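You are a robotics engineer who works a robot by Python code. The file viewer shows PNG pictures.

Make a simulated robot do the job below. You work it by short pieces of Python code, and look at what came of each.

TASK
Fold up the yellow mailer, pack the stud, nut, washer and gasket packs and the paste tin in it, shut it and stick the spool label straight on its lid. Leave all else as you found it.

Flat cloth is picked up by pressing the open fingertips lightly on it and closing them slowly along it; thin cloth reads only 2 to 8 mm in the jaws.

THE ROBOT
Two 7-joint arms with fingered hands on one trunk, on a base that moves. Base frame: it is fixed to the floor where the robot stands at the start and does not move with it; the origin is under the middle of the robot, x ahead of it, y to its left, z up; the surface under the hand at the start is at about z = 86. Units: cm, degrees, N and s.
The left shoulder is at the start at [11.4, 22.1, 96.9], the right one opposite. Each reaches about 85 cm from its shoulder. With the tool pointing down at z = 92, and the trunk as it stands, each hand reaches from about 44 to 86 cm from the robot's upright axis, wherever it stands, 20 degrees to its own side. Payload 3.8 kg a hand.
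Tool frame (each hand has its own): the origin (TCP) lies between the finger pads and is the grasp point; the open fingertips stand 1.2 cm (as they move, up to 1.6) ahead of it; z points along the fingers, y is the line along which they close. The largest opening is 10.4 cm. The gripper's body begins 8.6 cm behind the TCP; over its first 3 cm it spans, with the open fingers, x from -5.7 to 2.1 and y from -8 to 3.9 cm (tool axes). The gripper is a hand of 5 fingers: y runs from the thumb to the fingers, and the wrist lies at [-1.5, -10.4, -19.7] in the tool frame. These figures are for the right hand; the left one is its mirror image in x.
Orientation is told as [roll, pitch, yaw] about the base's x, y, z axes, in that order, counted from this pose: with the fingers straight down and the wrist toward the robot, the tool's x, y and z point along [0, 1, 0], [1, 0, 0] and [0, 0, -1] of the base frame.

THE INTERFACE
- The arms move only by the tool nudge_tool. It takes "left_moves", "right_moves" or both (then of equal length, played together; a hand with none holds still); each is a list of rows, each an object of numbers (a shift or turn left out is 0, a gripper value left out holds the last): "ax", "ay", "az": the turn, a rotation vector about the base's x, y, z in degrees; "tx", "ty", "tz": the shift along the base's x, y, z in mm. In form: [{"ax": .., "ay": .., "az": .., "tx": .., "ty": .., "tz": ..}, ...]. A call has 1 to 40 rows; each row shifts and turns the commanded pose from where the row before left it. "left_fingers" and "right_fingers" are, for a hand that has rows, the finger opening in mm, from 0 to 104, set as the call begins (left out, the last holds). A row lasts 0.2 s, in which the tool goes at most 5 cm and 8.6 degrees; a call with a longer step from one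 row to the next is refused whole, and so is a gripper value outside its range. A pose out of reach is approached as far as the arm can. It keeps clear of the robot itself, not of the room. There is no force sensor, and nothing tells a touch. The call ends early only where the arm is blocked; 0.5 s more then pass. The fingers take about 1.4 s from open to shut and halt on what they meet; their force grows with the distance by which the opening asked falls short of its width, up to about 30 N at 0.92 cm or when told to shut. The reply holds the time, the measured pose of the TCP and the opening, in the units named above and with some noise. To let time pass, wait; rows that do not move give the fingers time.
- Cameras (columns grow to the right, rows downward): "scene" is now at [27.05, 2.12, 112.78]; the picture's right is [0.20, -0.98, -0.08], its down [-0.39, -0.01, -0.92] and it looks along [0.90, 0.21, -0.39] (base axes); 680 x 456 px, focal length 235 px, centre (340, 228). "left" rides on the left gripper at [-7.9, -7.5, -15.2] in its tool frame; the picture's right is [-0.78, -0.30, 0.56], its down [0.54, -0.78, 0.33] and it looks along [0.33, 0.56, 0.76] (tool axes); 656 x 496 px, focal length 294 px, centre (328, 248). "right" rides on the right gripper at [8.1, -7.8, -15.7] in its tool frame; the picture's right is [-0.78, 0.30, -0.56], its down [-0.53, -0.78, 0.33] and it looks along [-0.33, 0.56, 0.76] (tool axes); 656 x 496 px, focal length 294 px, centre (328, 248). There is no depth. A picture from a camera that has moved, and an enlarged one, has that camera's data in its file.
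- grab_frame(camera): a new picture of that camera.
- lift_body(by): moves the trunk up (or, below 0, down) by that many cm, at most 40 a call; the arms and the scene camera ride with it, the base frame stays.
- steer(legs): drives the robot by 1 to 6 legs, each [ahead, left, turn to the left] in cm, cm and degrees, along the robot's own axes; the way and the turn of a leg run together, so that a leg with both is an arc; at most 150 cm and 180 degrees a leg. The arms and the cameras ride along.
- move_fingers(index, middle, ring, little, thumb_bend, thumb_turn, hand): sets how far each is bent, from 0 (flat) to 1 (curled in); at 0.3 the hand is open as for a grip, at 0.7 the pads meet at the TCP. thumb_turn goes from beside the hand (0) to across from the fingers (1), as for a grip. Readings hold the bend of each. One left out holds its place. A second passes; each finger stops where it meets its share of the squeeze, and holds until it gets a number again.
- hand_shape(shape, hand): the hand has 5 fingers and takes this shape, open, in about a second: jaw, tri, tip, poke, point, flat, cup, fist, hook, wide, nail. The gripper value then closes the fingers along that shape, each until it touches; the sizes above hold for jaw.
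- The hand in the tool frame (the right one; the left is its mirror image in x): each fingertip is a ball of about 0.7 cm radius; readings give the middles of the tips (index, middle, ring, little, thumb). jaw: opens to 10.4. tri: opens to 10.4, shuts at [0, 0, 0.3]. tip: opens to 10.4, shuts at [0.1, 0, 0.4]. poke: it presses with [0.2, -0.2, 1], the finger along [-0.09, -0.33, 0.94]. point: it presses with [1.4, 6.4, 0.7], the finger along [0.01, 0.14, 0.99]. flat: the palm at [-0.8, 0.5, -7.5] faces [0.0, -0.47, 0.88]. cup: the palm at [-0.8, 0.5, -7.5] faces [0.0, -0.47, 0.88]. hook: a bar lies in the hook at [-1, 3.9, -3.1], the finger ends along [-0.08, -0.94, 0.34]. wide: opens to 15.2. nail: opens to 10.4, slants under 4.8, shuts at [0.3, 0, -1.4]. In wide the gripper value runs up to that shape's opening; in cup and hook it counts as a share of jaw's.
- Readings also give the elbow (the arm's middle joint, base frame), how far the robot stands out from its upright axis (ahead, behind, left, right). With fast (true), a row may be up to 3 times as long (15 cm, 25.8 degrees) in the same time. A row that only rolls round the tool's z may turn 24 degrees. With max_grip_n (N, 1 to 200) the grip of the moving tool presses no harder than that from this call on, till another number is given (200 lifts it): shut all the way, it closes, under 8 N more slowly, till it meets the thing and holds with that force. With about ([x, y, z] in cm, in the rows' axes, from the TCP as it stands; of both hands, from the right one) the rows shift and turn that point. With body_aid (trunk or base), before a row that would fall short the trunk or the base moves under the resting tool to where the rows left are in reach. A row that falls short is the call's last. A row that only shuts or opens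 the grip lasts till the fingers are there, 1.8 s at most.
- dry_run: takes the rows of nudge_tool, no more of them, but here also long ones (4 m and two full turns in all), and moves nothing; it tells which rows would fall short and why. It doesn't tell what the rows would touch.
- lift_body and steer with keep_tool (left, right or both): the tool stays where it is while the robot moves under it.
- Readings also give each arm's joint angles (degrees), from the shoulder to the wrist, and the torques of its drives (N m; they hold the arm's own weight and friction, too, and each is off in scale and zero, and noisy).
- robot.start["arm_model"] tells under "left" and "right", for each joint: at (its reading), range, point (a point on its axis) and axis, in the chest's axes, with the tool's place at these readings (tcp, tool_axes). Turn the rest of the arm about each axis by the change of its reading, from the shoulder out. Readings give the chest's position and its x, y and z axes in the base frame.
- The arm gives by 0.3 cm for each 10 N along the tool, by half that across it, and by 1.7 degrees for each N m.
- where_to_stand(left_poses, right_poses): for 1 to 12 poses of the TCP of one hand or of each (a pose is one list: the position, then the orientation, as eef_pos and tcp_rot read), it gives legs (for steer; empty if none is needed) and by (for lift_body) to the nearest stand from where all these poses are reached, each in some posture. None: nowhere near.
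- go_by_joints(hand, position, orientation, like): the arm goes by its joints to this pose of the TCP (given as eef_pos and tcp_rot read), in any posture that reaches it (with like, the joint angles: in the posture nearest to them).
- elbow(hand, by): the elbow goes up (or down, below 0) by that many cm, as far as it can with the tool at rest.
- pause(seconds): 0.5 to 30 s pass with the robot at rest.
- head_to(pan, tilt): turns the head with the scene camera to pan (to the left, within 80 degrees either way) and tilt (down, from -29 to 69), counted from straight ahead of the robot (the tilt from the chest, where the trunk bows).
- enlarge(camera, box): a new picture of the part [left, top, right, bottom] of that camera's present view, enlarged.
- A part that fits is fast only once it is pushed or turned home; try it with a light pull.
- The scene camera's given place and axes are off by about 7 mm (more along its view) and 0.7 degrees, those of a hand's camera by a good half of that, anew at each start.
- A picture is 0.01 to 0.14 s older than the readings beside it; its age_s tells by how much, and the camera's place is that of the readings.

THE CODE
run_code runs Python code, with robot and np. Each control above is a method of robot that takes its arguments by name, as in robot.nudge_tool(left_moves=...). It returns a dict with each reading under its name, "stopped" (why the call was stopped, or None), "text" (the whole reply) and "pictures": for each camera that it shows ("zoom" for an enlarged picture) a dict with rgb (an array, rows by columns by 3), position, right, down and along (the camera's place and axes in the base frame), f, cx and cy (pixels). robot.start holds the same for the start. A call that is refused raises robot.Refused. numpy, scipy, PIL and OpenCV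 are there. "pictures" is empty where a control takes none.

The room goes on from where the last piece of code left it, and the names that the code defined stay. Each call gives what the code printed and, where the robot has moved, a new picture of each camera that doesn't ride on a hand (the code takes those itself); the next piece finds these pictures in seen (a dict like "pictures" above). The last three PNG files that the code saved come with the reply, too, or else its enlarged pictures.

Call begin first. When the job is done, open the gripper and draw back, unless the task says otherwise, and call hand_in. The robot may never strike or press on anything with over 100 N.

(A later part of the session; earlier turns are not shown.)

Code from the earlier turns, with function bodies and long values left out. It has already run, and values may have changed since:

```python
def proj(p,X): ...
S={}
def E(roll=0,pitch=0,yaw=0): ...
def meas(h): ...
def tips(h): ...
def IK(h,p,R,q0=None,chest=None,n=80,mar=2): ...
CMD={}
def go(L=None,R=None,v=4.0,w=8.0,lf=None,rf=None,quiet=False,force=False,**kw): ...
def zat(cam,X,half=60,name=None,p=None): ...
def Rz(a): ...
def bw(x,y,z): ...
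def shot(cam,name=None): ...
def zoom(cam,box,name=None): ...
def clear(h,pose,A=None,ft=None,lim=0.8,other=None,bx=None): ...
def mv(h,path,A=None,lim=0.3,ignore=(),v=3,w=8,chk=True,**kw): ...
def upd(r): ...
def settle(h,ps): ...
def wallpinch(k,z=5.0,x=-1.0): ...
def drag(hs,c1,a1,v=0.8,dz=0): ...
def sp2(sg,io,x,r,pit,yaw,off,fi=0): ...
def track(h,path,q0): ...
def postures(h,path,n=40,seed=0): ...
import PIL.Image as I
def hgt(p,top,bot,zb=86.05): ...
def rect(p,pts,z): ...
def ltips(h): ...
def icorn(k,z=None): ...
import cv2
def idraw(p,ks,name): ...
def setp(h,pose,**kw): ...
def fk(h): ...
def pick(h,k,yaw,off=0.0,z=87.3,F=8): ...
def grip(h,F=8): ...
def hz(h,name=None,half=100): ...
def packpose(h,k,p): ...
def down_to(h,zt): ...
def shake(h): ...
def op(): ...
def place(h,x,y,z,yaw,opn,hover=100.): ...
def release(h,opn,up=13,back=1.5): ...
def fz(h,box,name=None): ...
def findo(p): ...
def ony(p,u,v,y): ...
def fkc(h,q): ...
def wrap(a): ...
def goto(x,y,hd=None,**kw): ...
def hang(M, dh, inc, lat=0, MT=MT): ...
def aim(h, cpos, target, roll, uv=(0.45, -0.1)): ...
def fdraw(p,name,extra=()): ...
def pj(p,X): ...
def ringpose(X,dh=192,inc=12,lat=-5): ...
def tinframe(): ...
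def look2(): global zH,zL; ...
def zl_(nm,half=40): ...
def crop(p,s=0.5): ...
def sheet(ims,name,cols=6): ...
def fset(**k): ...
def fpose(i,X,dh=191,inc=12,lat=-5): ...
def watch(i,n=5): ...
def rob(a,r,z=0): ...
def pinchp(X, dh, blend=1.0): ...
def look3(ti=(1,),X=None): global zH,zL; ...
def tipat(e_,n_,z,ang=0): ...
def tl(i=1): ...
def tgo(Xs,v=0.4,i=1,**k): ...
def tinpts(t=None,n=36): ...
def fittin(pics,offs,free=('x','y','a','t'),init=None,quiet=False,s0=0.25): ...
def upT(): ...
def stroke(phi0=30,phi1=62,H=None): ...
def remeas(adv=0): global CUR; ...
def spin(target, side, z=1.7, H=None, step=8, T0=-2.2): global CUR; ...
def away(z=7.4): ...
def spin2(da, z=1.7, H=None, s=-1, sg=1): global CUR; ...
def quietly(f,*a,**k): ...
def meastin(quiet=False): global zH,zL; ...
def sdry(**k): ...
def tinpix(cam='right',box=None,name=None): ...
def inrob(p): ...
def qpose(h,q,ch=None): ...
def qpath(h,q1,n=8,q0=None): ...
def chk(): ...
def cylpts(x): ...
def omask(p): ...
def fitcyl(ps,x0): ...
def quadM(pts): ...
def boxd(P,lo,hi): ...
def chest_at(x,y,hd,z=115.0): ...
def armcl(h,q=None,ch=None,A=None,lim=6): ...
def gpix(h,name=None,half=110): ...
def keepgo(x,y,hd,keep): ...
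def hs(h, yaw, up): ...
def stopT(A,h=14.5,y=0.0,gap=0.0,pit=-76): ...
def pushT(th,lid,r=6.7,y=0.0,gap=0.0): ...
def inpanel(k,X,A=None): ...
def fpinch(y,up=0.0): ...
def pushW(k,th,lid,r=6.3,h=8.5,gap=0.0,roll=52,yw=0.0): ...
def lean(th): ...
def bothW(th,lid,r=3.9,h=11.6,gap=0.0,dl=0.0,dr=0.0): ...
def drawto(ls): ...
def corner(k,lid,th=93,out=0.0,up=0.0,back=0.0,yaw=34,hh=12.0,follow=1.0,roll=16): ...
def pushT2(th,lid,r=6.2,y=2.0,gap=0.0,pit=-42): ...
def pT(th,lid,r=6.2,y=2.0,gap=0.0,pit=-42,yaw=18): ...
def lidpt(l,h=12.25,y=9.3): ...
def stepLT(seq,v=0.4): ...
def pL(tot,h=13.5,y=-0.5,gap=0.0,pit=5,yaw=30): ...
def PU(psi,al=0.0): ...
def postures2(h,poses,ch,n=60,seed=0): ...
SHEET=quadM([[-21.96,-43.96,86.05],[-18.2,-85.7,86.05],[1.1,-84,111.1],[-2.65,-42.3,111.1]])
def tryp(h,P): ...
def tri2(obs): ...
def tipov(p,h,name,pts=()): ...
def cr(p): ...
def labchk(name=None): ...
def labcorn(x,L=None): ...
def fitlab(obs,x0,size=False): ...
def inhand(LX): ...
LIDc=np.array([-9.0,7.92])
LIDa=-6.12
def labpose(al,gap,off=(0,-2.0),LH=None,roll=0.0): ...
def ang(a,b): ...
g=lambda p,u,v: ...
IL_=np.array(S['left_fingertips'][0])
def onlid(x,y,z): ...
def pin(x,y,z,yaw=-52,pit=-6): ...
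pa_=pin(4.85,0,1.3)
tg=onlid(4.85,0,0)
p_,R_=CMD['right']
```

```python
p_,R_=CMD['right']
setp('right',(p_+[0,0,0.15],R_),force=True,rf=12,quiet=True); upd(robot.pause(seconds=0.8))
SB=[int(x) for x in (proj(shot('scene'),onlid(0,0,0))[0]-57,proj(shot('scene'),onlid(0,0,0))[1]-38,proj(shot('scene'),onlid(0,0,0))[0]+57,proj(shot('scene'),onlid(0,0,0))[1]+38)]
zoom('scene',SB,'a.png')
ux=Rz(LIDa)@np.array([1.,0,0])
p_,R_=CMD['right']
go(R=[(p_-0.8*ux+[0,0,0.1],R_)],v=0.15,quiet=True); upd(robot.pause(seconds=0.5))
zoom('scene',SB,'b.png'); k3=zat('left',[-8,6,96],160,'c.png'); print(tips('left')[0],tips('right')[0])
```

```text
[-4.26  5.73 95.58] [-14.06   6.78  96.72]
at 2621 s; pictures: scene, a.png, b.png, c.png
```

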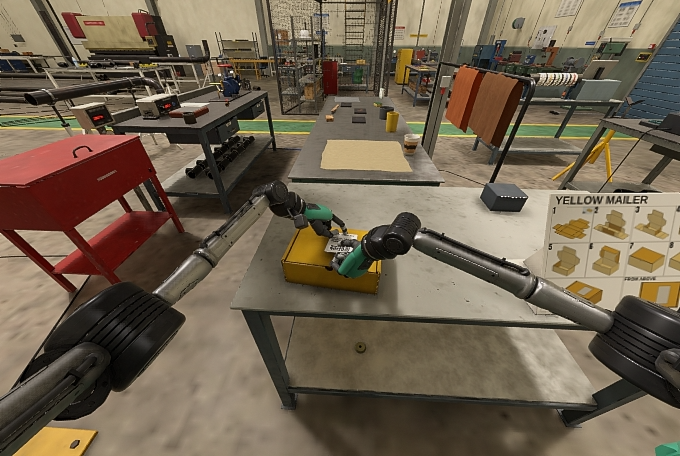

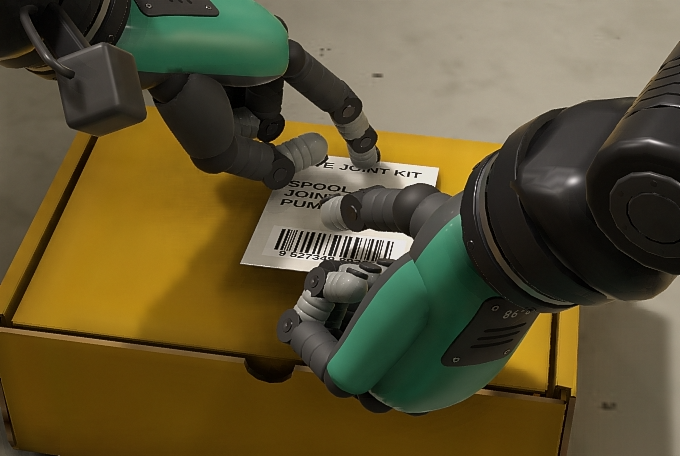

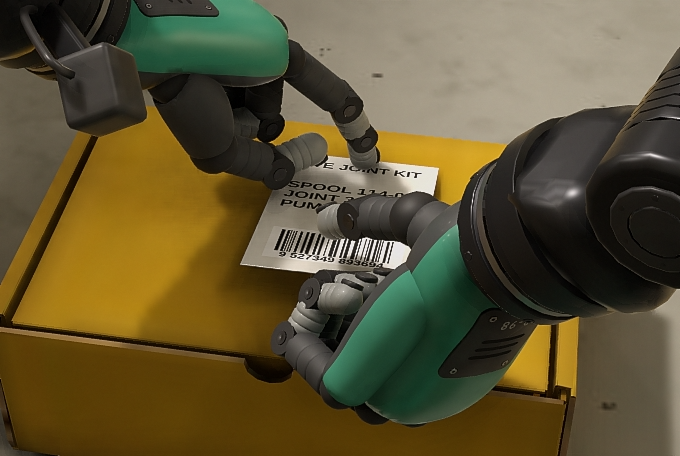

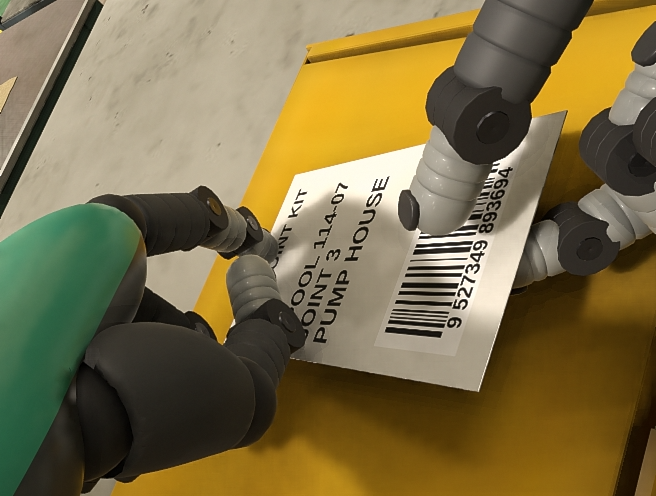

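```python
p_,R_=CMD['right']
Pw=[(p_-d*ux+[0,0,z],R_) for d,z in ((0.5,-0.15),(1.0,-0.4),(1.7,-0.55),(2.6,-0.3))]
for p in Pw: print(clear('right',(p[0]+meas('right')[0]-p_,p[1]),lim=0.9))
go(R=Pw[:2],L=[(CMD['left'][0]+[0,0,-0.02],CMD['left'][1]),(CMD['left'][0]+[0,0,-0.05],CMD['left'][1])],v=0.12,quiet=True); upd(robot.pause(seconds=0.5))
zat('left',[-8,6,96],160,'a.png')
go(R=Pw[2:],v=0.12,quiet=True); upd(robot.pause(seconds=0.6))
zoom('scene',SB,'b.png'); k3=zat('left',[-8,6,96],160,'c.png'); print(tips('left')[0],tips('right')[0])
```

```text
{'LID:idx': 0.1, 'T:idx': 0.1, 'F:idx': 0.2}
{'F:idx': -0.2, 'LID:idx': -0.2, 'T:idx': -0.2, 'LID:idxT': 0.7}
{'F:idx': -0.3, 'LID:idx': -0.1, 'T:idx': -0.1, 'LID:idxT': 0.6}
{'F:idx': 0.2, 'LID:idx': 0.5, 'T:idx': 0.5, 'LID:idxT': 0.8, 'T:idxT': 0.9}
[-4.12  5.65 95.54] [-16.79   7.17  96.49]
at 2627 s; pictures: scene, a.png, b.png, c.png
```

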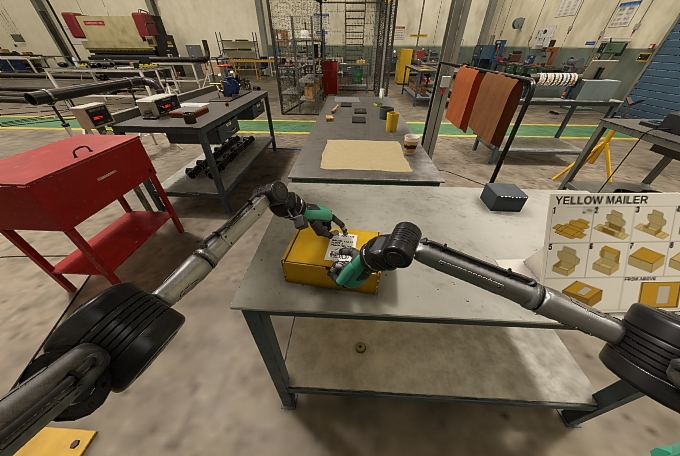

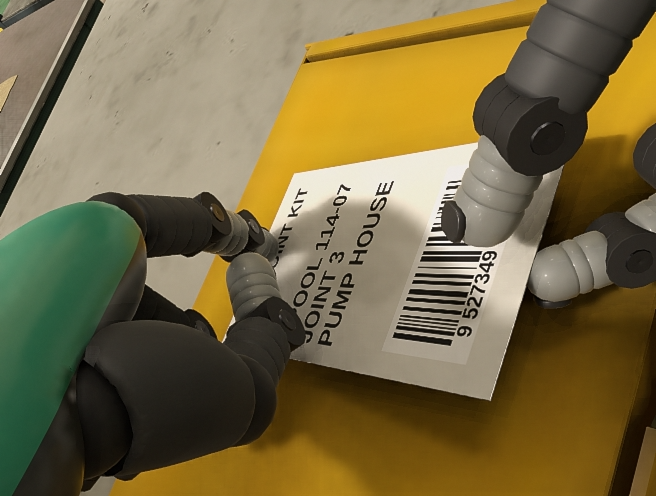

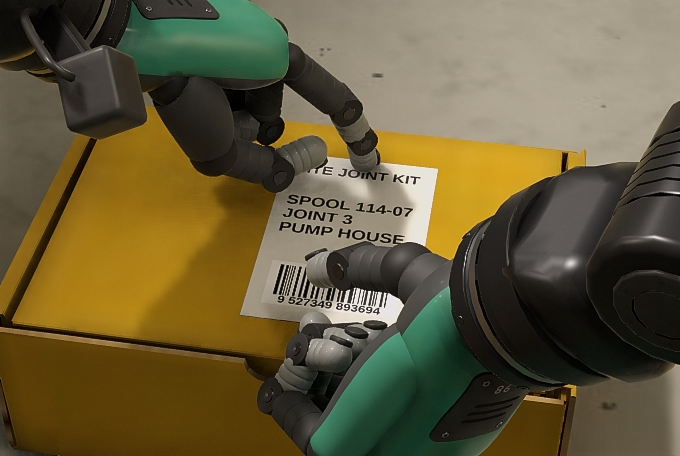

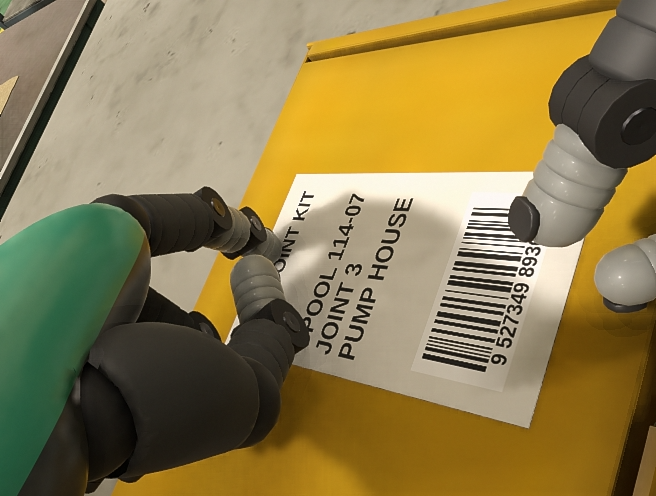

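```python
p_,R_=CMD['right']
go(R=[(p_-1.0*ux+[0,0,1.2],R_),(p_-2*ux+[0,-3,7],R_)],v=1.0,quiet=True)
Pw=[(np.array([-17,-20,106.]),Rz(-20)@PU(42,35))]; tryp('right',Pw); mv('right',Pw,v=2.5,w=5)
l_=CMD['left']; go(L=[(l_[0]+[0,0,1.5],l_[1])],v=0.4,quiet=True)
pa_=aim('left',np.array([-17,17,124.]),[-9,7,95],-25,uv=(0.5,-0.05)); print(sdry(L=[(l_[0]+[0,2,7],l_[1]),pa_]))
mv('left',[(l_[0]+[0,2,7],l_[1]),pa_],v=2.5,w=5); upd(robot.pause(seconds=0.6))
k2=zat('scene',bw(0,0,95),60,'a.png'); k3=zat('left',[-9,7.5,95],150,'b.png')
def topview(p,name,z=94.85,s=28):
    W,H=int(28*s),int(20*s); uu,vv=np.meshgrid(np.arange(W),np.arange(H))
    Xl=np.stack([(H/2-vv)/s,(W/2-uu)/s,np.zeros_like(uu,float)],-1).reshape(-1,3)@Rz(LIDa).T+np.r_[LIDc,z]
    uv=proj(p,Xl).reshape(H,W,2).astype(np.float32); im=cv2.remap(p['rgb'],uv[...,0],uv[...,1],cv2.INTER_LINEAR); I.fromarray(im).save(name); return im
t2=topview(k2,'c.png')
```

```text
[-17. -20. 106.] [  42.   89.  -45.  116.  100.  -55. -160.] 0.02 ({}, array([-55.8, -45.8, 125.7]))
every row is in reach
at 2636 s; pictures: scene, a.png, b.png, c.png
```

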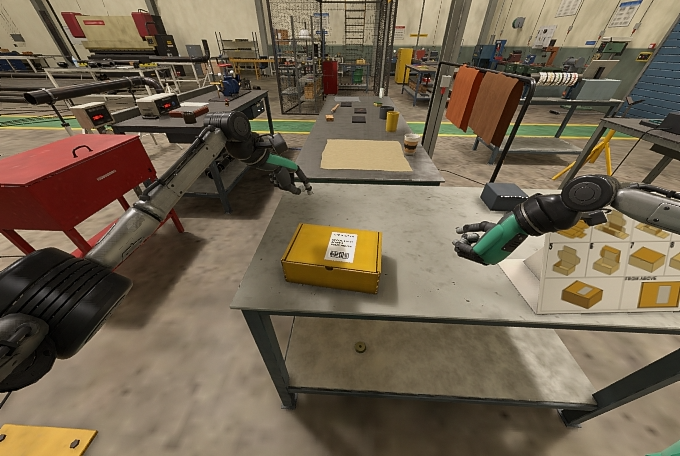

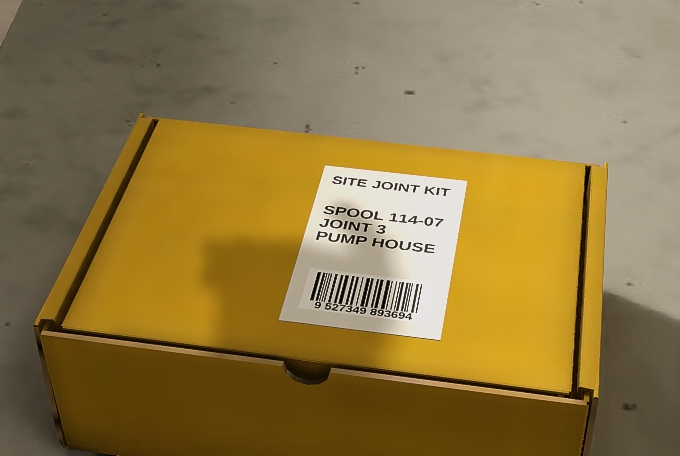

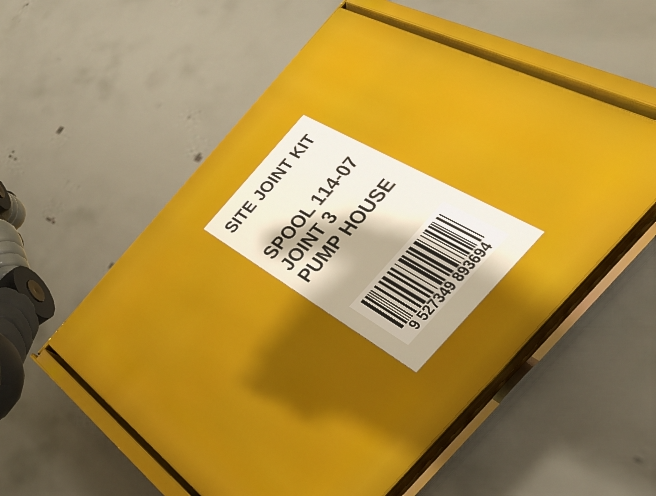

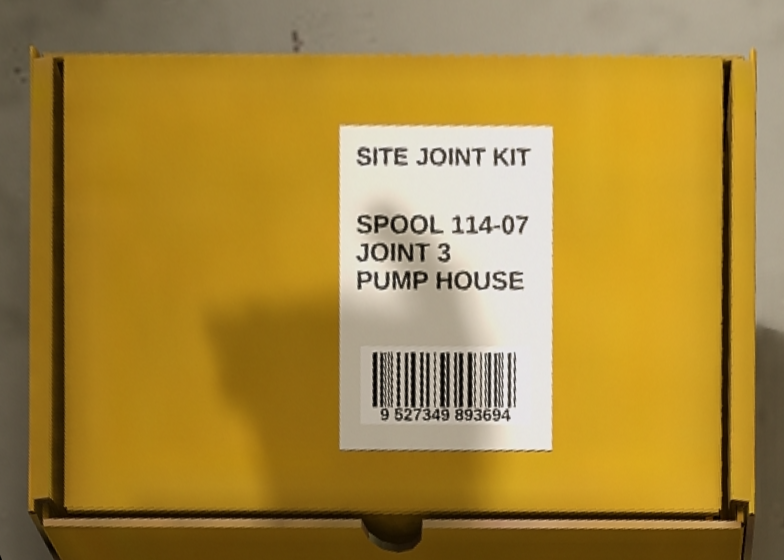

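```python
p_,R_=CMD['right']; go(R=[(p_+[0,4,4],Rz(10)@R_)],v=2,w=4,quiet=True)
goto(-67,5,1); print(armcl('right',lim=12),meas('right')[0])
upd(robot.head_to(pan=2,tilt=36))
def presslab(x,y,errz=0.22,zmin=94.55,hold=1.5):
    ph=pin(x,y,1.5,yaw=-45,pit=3); mv('left',[ph],v=2.0,w=5); upd(robot.pause(seconds=0.5)); settle('left',ph); upd(robot.pause(seconds=0.5))
    e0=(meas('left')[0]-CMD['left'][0])[2]; log=[]
    go(L=[(CMD['left'][0]+[0,0,-1.3],CMD['left'][1])],v=0.5,quiet=True)
    for i in range(9):
        go(L=[(CMD['left'][0]+[0,0,-0.12],CMD['left'][1])],v=0.12,quiet=True); upd(robot.pause(seconds=0.5))
        e=(meas('left')[0]-CMD['left'][0])[2]-e0; tz=tips('left')[0][2]; log.append((round(tz,2),round(e,2)))
        if e>=errz or CMD['left'][0][2]+ (CMD['left'][1]@IL_)[2]<zmin: break
    upd(robot.pause(seconds=hold)); print((x,y),[(float(a),float(b)) for a,b in log],S['left_bend'][0])
presslab(0,0)
zat('scene',bw(0,0,95),60,'a.png'); zat('right',onlid(0,0,0),110,'b.png')
go(L=[(CMD['left'][0]+[0,0,2.2],CMD['left'][1])],v=0.5,quiet=True); upd(robot.pause(seconds=0.5)); zat('scene',bw(0,0,95),60,'c.png')
```

```text
None [] (array([-69.67,   3.8 ]), 1.1)
None [] (array([-66.69,   5.28]), 1.1)
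({}, array([-57.4, -45.3, 123.3])) [-17.69 -22.02 109.95]
(0, 0) [(95.79, 0.07), (95.54, 0.04), (95.59, 0.15), (95.34, 0.0), (95.26, 0.11), (95.27, 0.21), (95.24, 0.29)] 0.29
at 2657 s; pictures: scene, a.png, b.png, c.png
```

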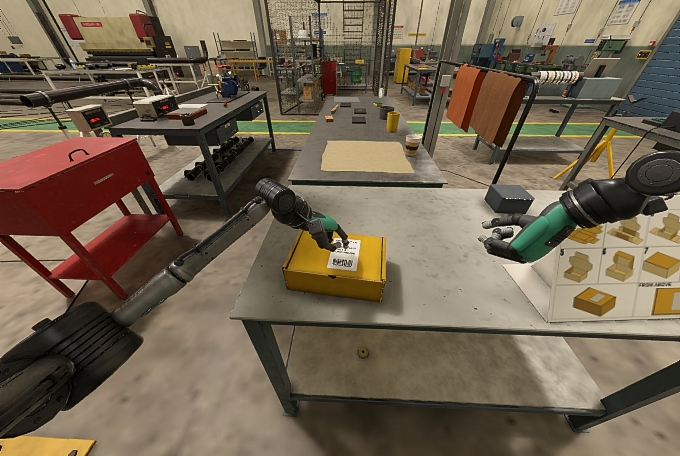

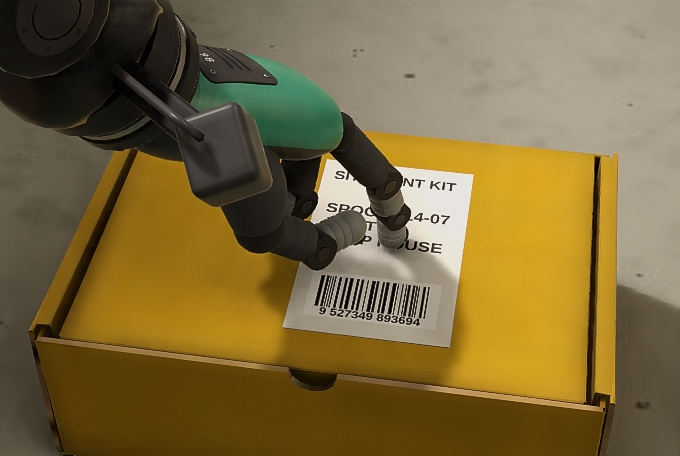

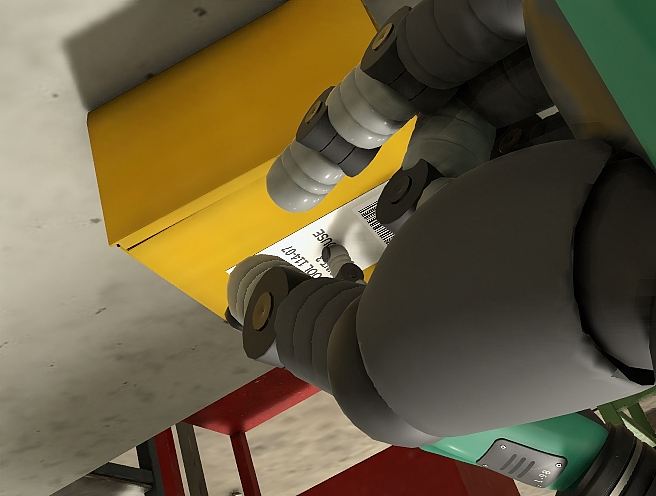

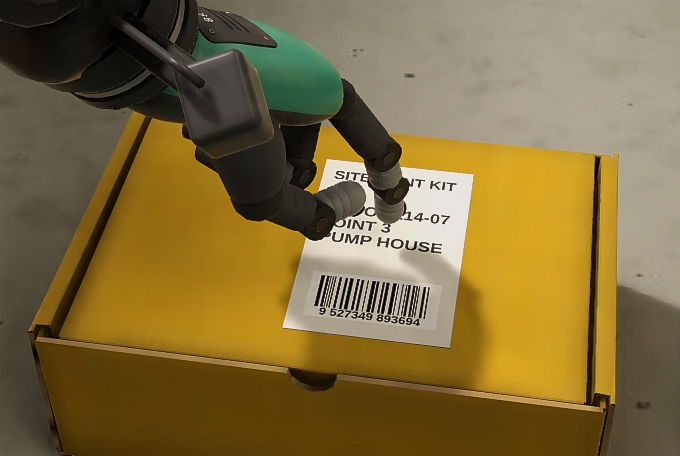

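```python
for x_,y_ in ((4.3,2.5),(4.3,0),(4.3,-2.5),(0,-2.5),(-4.6,-2.5),(-4.6,0),(-4.6,2.5),(0,2.5)):
    presslab(x_,y_,errz=0.24,zmin=94.35,hold=1.0)
    go(L=[(CMD['left'][0]+[0,0,2.0],CMD['left'][1])],v=0.6,quiet=True)
l_=CMD['left']
pa_=aim('left',np.array([-17,17,124.]),[-9,7,95],-25,uv=(0.5,-0.05))
mv('left',[(l_[0]+[0,2,6],l_[1]),pa_],v=2.5,w=5); upd(robot.pause(seconds=0.6))
k2=zat('scene',bw(0,0,95),60,'a.png'); k3=zat('left',[-9,7.5,95],150,'b.png'); t2=topview(k2,'c.png',z=94.6)
```

```text
(4.3, 2.5) [(95.73, 0.01), (95.57, -0.03), (95.39, -0.09), (95.39, 0.02), (95.52, 0.24)] 0.29
(4.3, 0) [(95.65, 0.0), (95.5, -0.05), (95.58, 0.04), (95.61, 0.17), (95.46, 0.29)] 0.29
(4.3, -2.5) [(95.68, 0.08), (95.44, 0.06), (95.51, 0.22), (95.38, 0.2), (95.37, 0.29)] 0.29
(0, -2.5) [(95.53, 0.05), (95.35, -0.01), (95.33, 0.08), (95.33, 0.09), (95.32, 0.22), (95.29, 0.33)] 0.29
(-4.6, -2.5) [(95.66, 0.19), (95.47, 0.12), (95.32, 0.09), (95.26, 0.15), (95.2, 0.15), (95.19, 0.26)] 0.29
(-4.6, 0) [(95.55, 0.08), (95.52, 0.17), (95.4, 0.17), (95.41, 0.19), (95.18, 0.11), (95.17, 0.21), (95.21, 0.34)] 0.29
(-4.6, 2.5) [(95.73, 0.07), (95.77, 0.23), (95.42, 0.0), (95.28, -0.02), (95.25, 0.07), (95.05, 0.01), (95.15, 0.17), (95.12, 0.22), (95.17, 0.39)] 0.29
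(0, 2.5) [(95.8, 0.16), (95.77, 0.25)] 0.29
at 2748 s; pictures: scene, a.png, b.png, c.png
```

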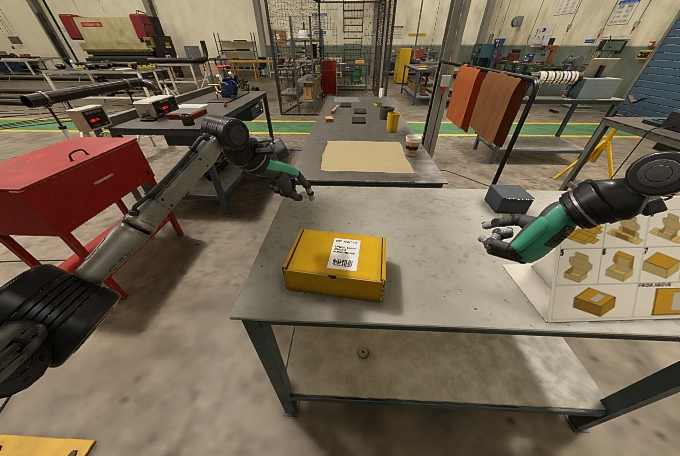

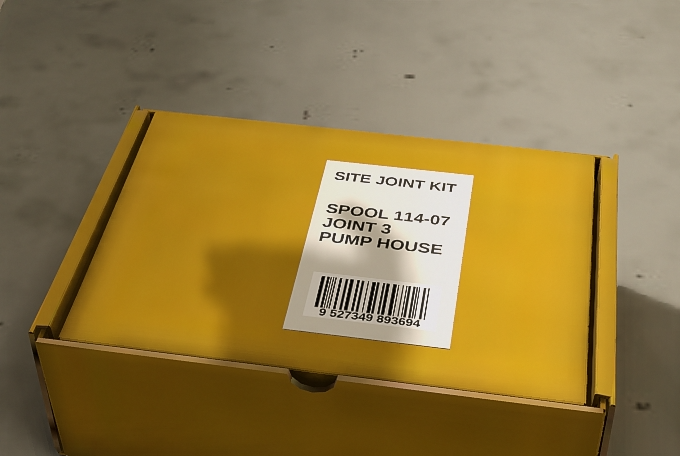

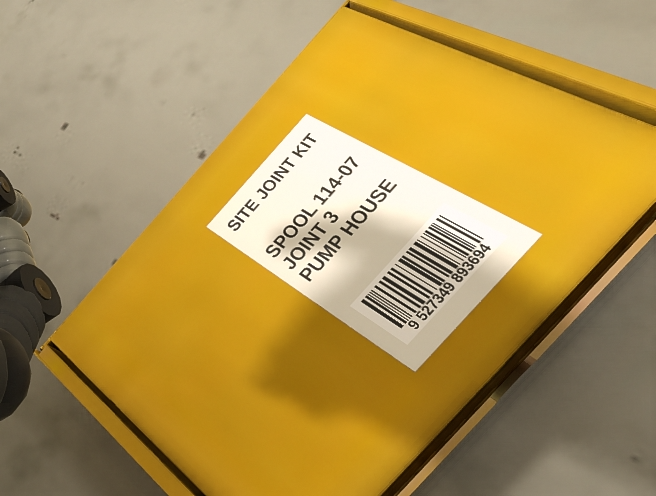

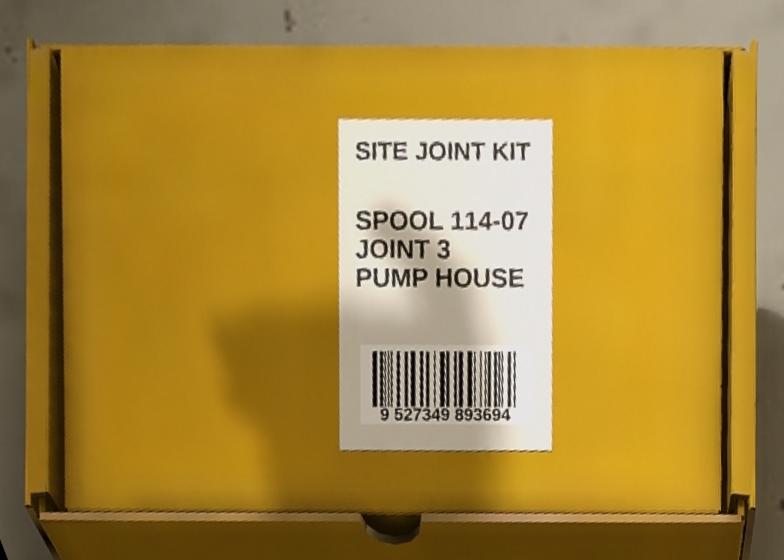

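```python
def presslab2(x,y,zc,hold=2.0):
    ph=pin(x,y,1.5,yaw=-45,pit=3); mv('left',[(ph[0]+[0,0,2],ph[1]),ph],v=2.0,w=5); upd(robot.pause(seconds=0.5)); settle('left',ph)
    z0=CMD['left'][0][2]+(CMD['left'][1]@IL_)[2]
    go(L=[(CMD['left'][0]+[0,0,95.6-z0],CMD['left'][1])],v=0.5,quiet=True)
    go(L=[(CMD['left'][0]+[0,0,zc-95.6],CMD['left'][1])],v=0.1,quiet=True); upd(robot.pause(seconds=hold))
    print((x,y),tips('left')[0],(meas('left')[0]-CMD['left'][0]).round(2),S['left_bend'][0])
presslab2(0,2.5,94.85); go(L=[(CMD['left'][0]+[0,0,2.0],CMD['left'][1])],v=0.6,quiet=True)
presslab2(0,0,94.6,hold=3)
SB=[int(x) for x in (proj(shot('scene'),onlid(0,1.9,0))[0]-60,proj(shot('scene'),onlid(0,1.9,0))[1]-40,proj(shot('scene'),onlid(0,1.9,0))[0]+60,proj(shot('scene'),onlid(0,1.9,0))[1]+40)]
go(L=[(CMD['left'][0]+[0,0,0.45],CMD['left'][1])],v=0.15,quiet=True); upd(robot.pause(seconds=0.6))
print(tips('left')[0],(meas('left')[0]-CMD['left'][0]).round(2)); za=zoom('scene',SB,'a.png')
uy=Rz(LIDa)@np.array([0,1.,0])
go(L=[(CMD['left'][0]+0.7*uy,CMD['left'][1])],v=0.1,quiet=True); upd(robot.pause(seconds=0.6))
print(tips('left')[0],(meas('left')[0]-CMD['left'][0]).round(2)); zb=zoom('scene',SB,'b.png')
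I.fromarray(np.clip(np.abs(za['rgb'].astype(int)-zb['rgb'].astype(int))*3,0,255).astype(np.uint8)).save('c.png')
```

```text
(0, 2.5) [-8.76  8.61 95.31] [0.24 0.07 0.37] 0.28
(0, 0) [-9.35  6.09 95.3 ] [-0.05  0.08  0.54] 0.29
[-9.31  6.11 95.29] [ 0.04 -0.03  0.25]
[-9.12  6.85 95.32] [0.06 0.12 0.13]
at 2769 s; pictures: scene, a.png, b.png, c.png
```

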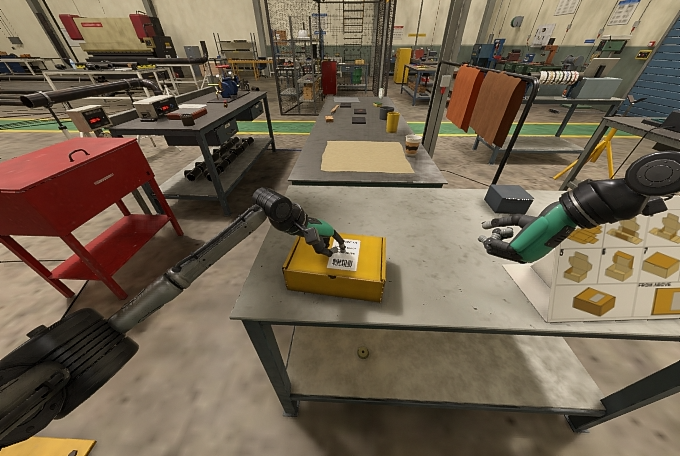

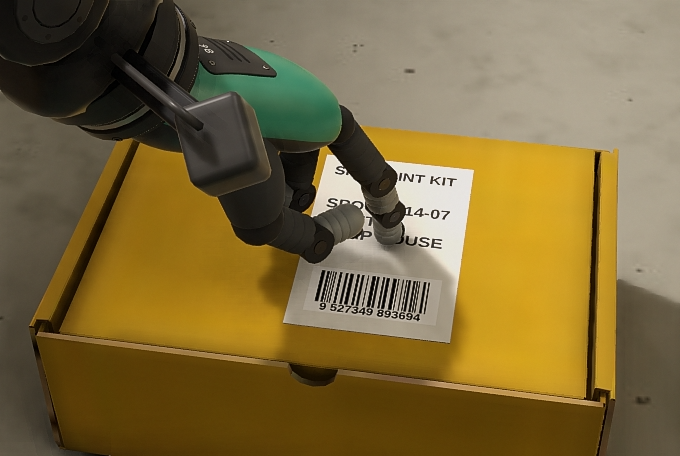

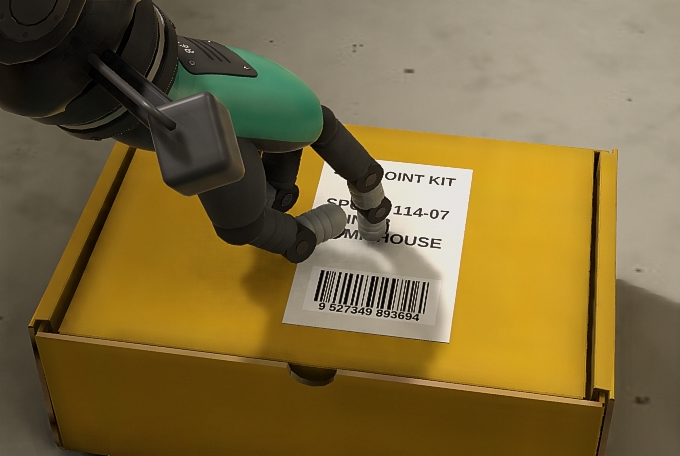

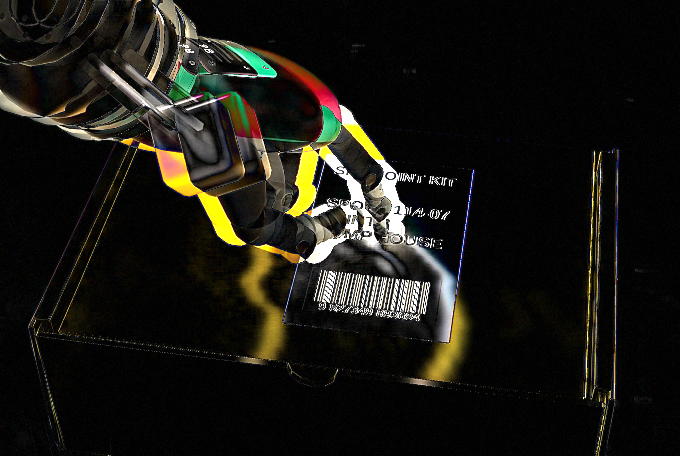

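```python
l_=CMD['left']
go(L=[(l_[0]+[0,0,2],l_[1])],v=0.5,quiet=True)
mv('left',[(l_[0]+[-1,3,9],l_[1]),(np.array([-20,32,110.]),E(0,0,-20))],v=3,w=6)
upd(robot.pause(seconds=0.5)); zat('left',bw(0,0,92),170,'b.png')
goto(-88,5,1)
q,e=IK('right',rob(50,24,108),E(0,0,10),[60,50,-45,115,50,-90,30]); PQ=qpath('right',q,14); print(q.round(),[p.round().tolist() for p,R in PQ[::3]],sdry(R=PQ))
go(R=PQ,v=4,w=8,quiet=True)
upd(robot.hand_shape(hand='left',shape='jaw')); upd(robot.hand_shape(hand='right',shape='jaw'))
go(L=(None,None),R=(None,None),lf=104,rf=104,max_grip_n=200,quiet=True); upd(robot.pause(seconds=15))
upd(robot.head_to(pan=-8,tilt=28)); print(op(),meas('left')[0],meas('right')[0])
k2=zat('scene',bw(0,0,92),57,'a.png')
pd_=zat('scene',[29,-59,90],57,None); im=np.ascontiguousarray(pd_['rgb']).copy()
cv2.polylines(im,[np.round(proj(pd_,np.array([[25.4,-65.3,93.1],[36.6,-65.3,93.1],[36.6,-53,93.1],[25.4,-53,93.1]]))*16).astype(np.int32)],True,(255,0,255),1,cv2.LINE_AA,4)
cv2.polylines(im,[np.round(proj(pd_,SHEET[1])*16).astype(np.int32)],True,(255,0,255),1,cv2.LINE_AA,4); I.fromarray(im).save('c.png')
```

```text
None [] (array([-88.3,   4.9]), 0.8)
[ 50.  60. -38. 116.  57. -79.  33.] [[-39.0, -23.0, 109.0], [-39.0, -24.0, 108.0], [-40.0, -24.0, 107.0], [-40.0, -22.0, 107.0], [-39.0, -19.0, 108.0]] every row is in reach
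(9.75, 9.53) [-41.37  31.65 110.35] [-37.69 -18.48 107.94]
at 2801 s; pictures: scene, b.png, a.png, c.png
```

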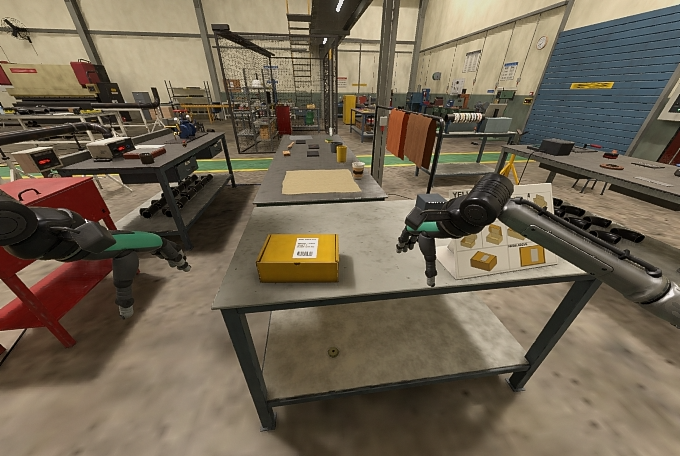

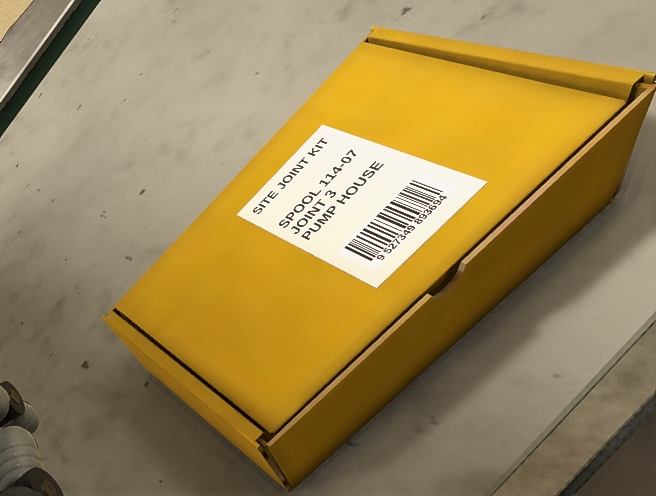

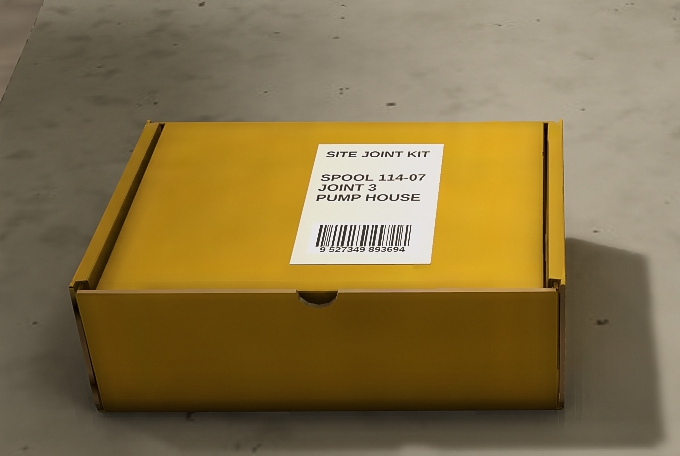

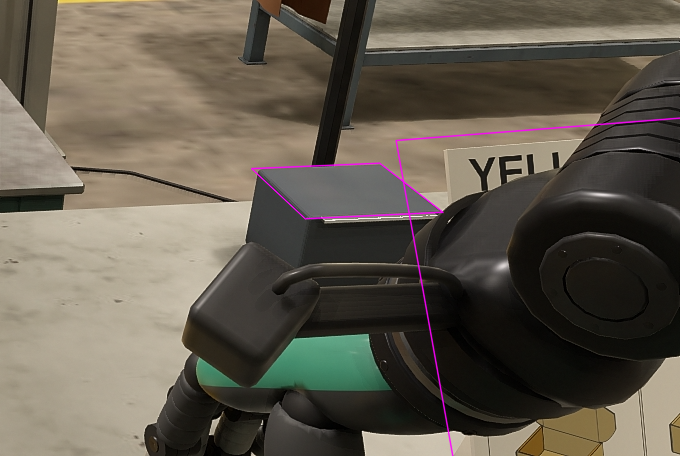

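```python
go(R=[(rob(44,8,104),E(0,0,10))],v=3,w=6,quiet=True); goto(-92,-20,0)
go(R=[(rob(42,34,76),E(0,0,0))],v=4,w=6,quiet=True) if 'every row' in sdry(R=[(rob(42,34,76),E(0,0,0))]) else None
upd(robot.head_to(pan=-10,tilt=25)); upd(robot.pause(seconds=0.5))
ps_=zat('scene',[-12,-62,96],100,None); im=np.ascontiguousarray(ps_['rgb']).copy()
for X_ in ([-21.96,-43.96,86.05],[-18.2,-85.7,86.1],[-3.27,-42.37,86.05]):
    u_=proj(ps_,np.array(X_)); cv2.circle(im,(int(u_[0]),int(u_[1])),6,(255,0,255),1,cv2.LINE_AA)
I.fromarray(im).save('a.png')
Hm=cv2.getPerspectiveTransform(np.float32([(152,112),(595,155),(587,403),(59,337)]),np.float32([(8,11.7),(8,-11.7),(-8,-11.7),(-8,11.7)]))
Lq=cv2.perspectiveTransform(np.float32([[(327,160),(474,175),(450,348),(283,328)]]),Hm)[0]
print(Lq.round(2),Lq.mean(0),ang(Lq[3],Lq[0]),ang(Lq[2],Lq[1]),ang(Lq[1],Lq[0])-90,ang(Lq[2],Lq[3])-90)
zat('scene',bw(0,0,92),57,'b.png'); print(op())
```

```text
None [] (array([-88.09,   4.99]), 0.0)
None [] (array([-92.26, -19.74]), 0.3)
[[ 5.59  1.76]
 [ 5.57 -5.75]
 [-5.89 -5.69]
 [-5.9   1.83]] [-0.16 -1.96] -0.34 -0.32 -0.12000000000000455 0.06999999999999318
(9.75, 9.53)
at 2813 s; pictures: scene, a.png, b.png
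```

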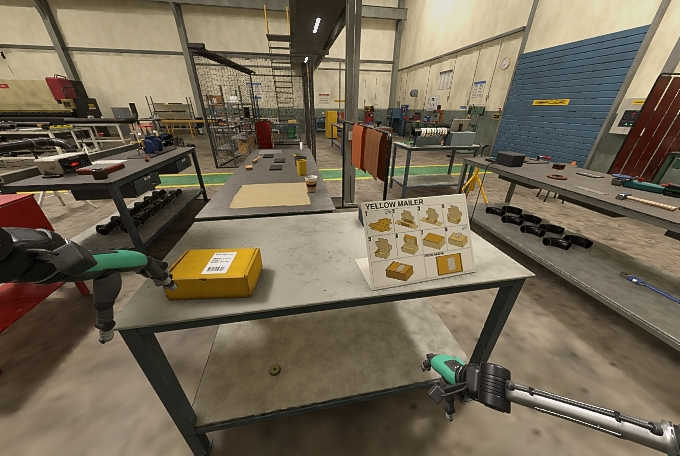

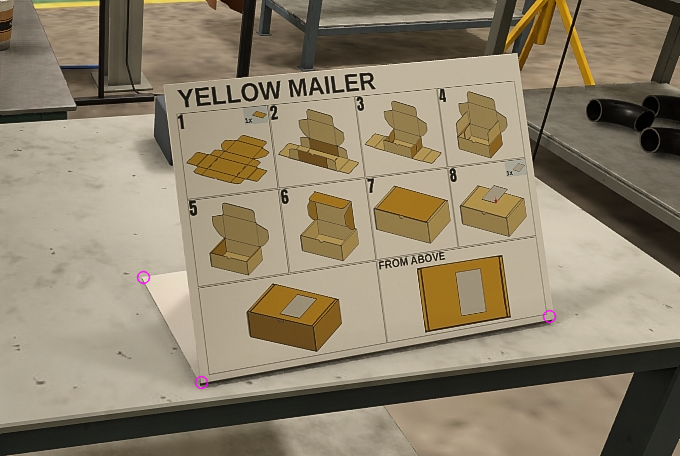

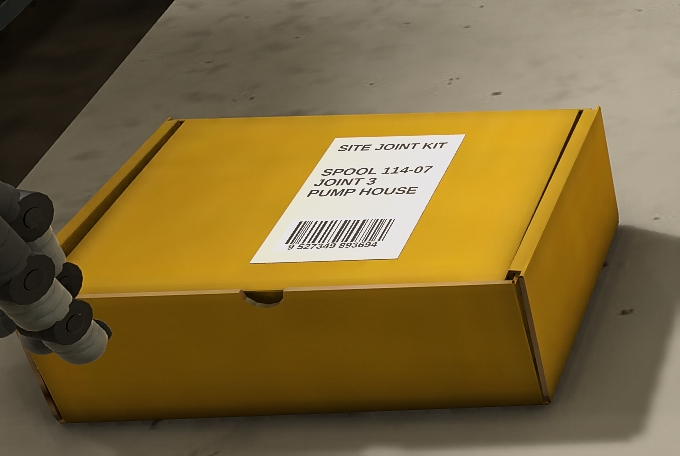

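Request:
hand_in()

```text
Handed in.
```

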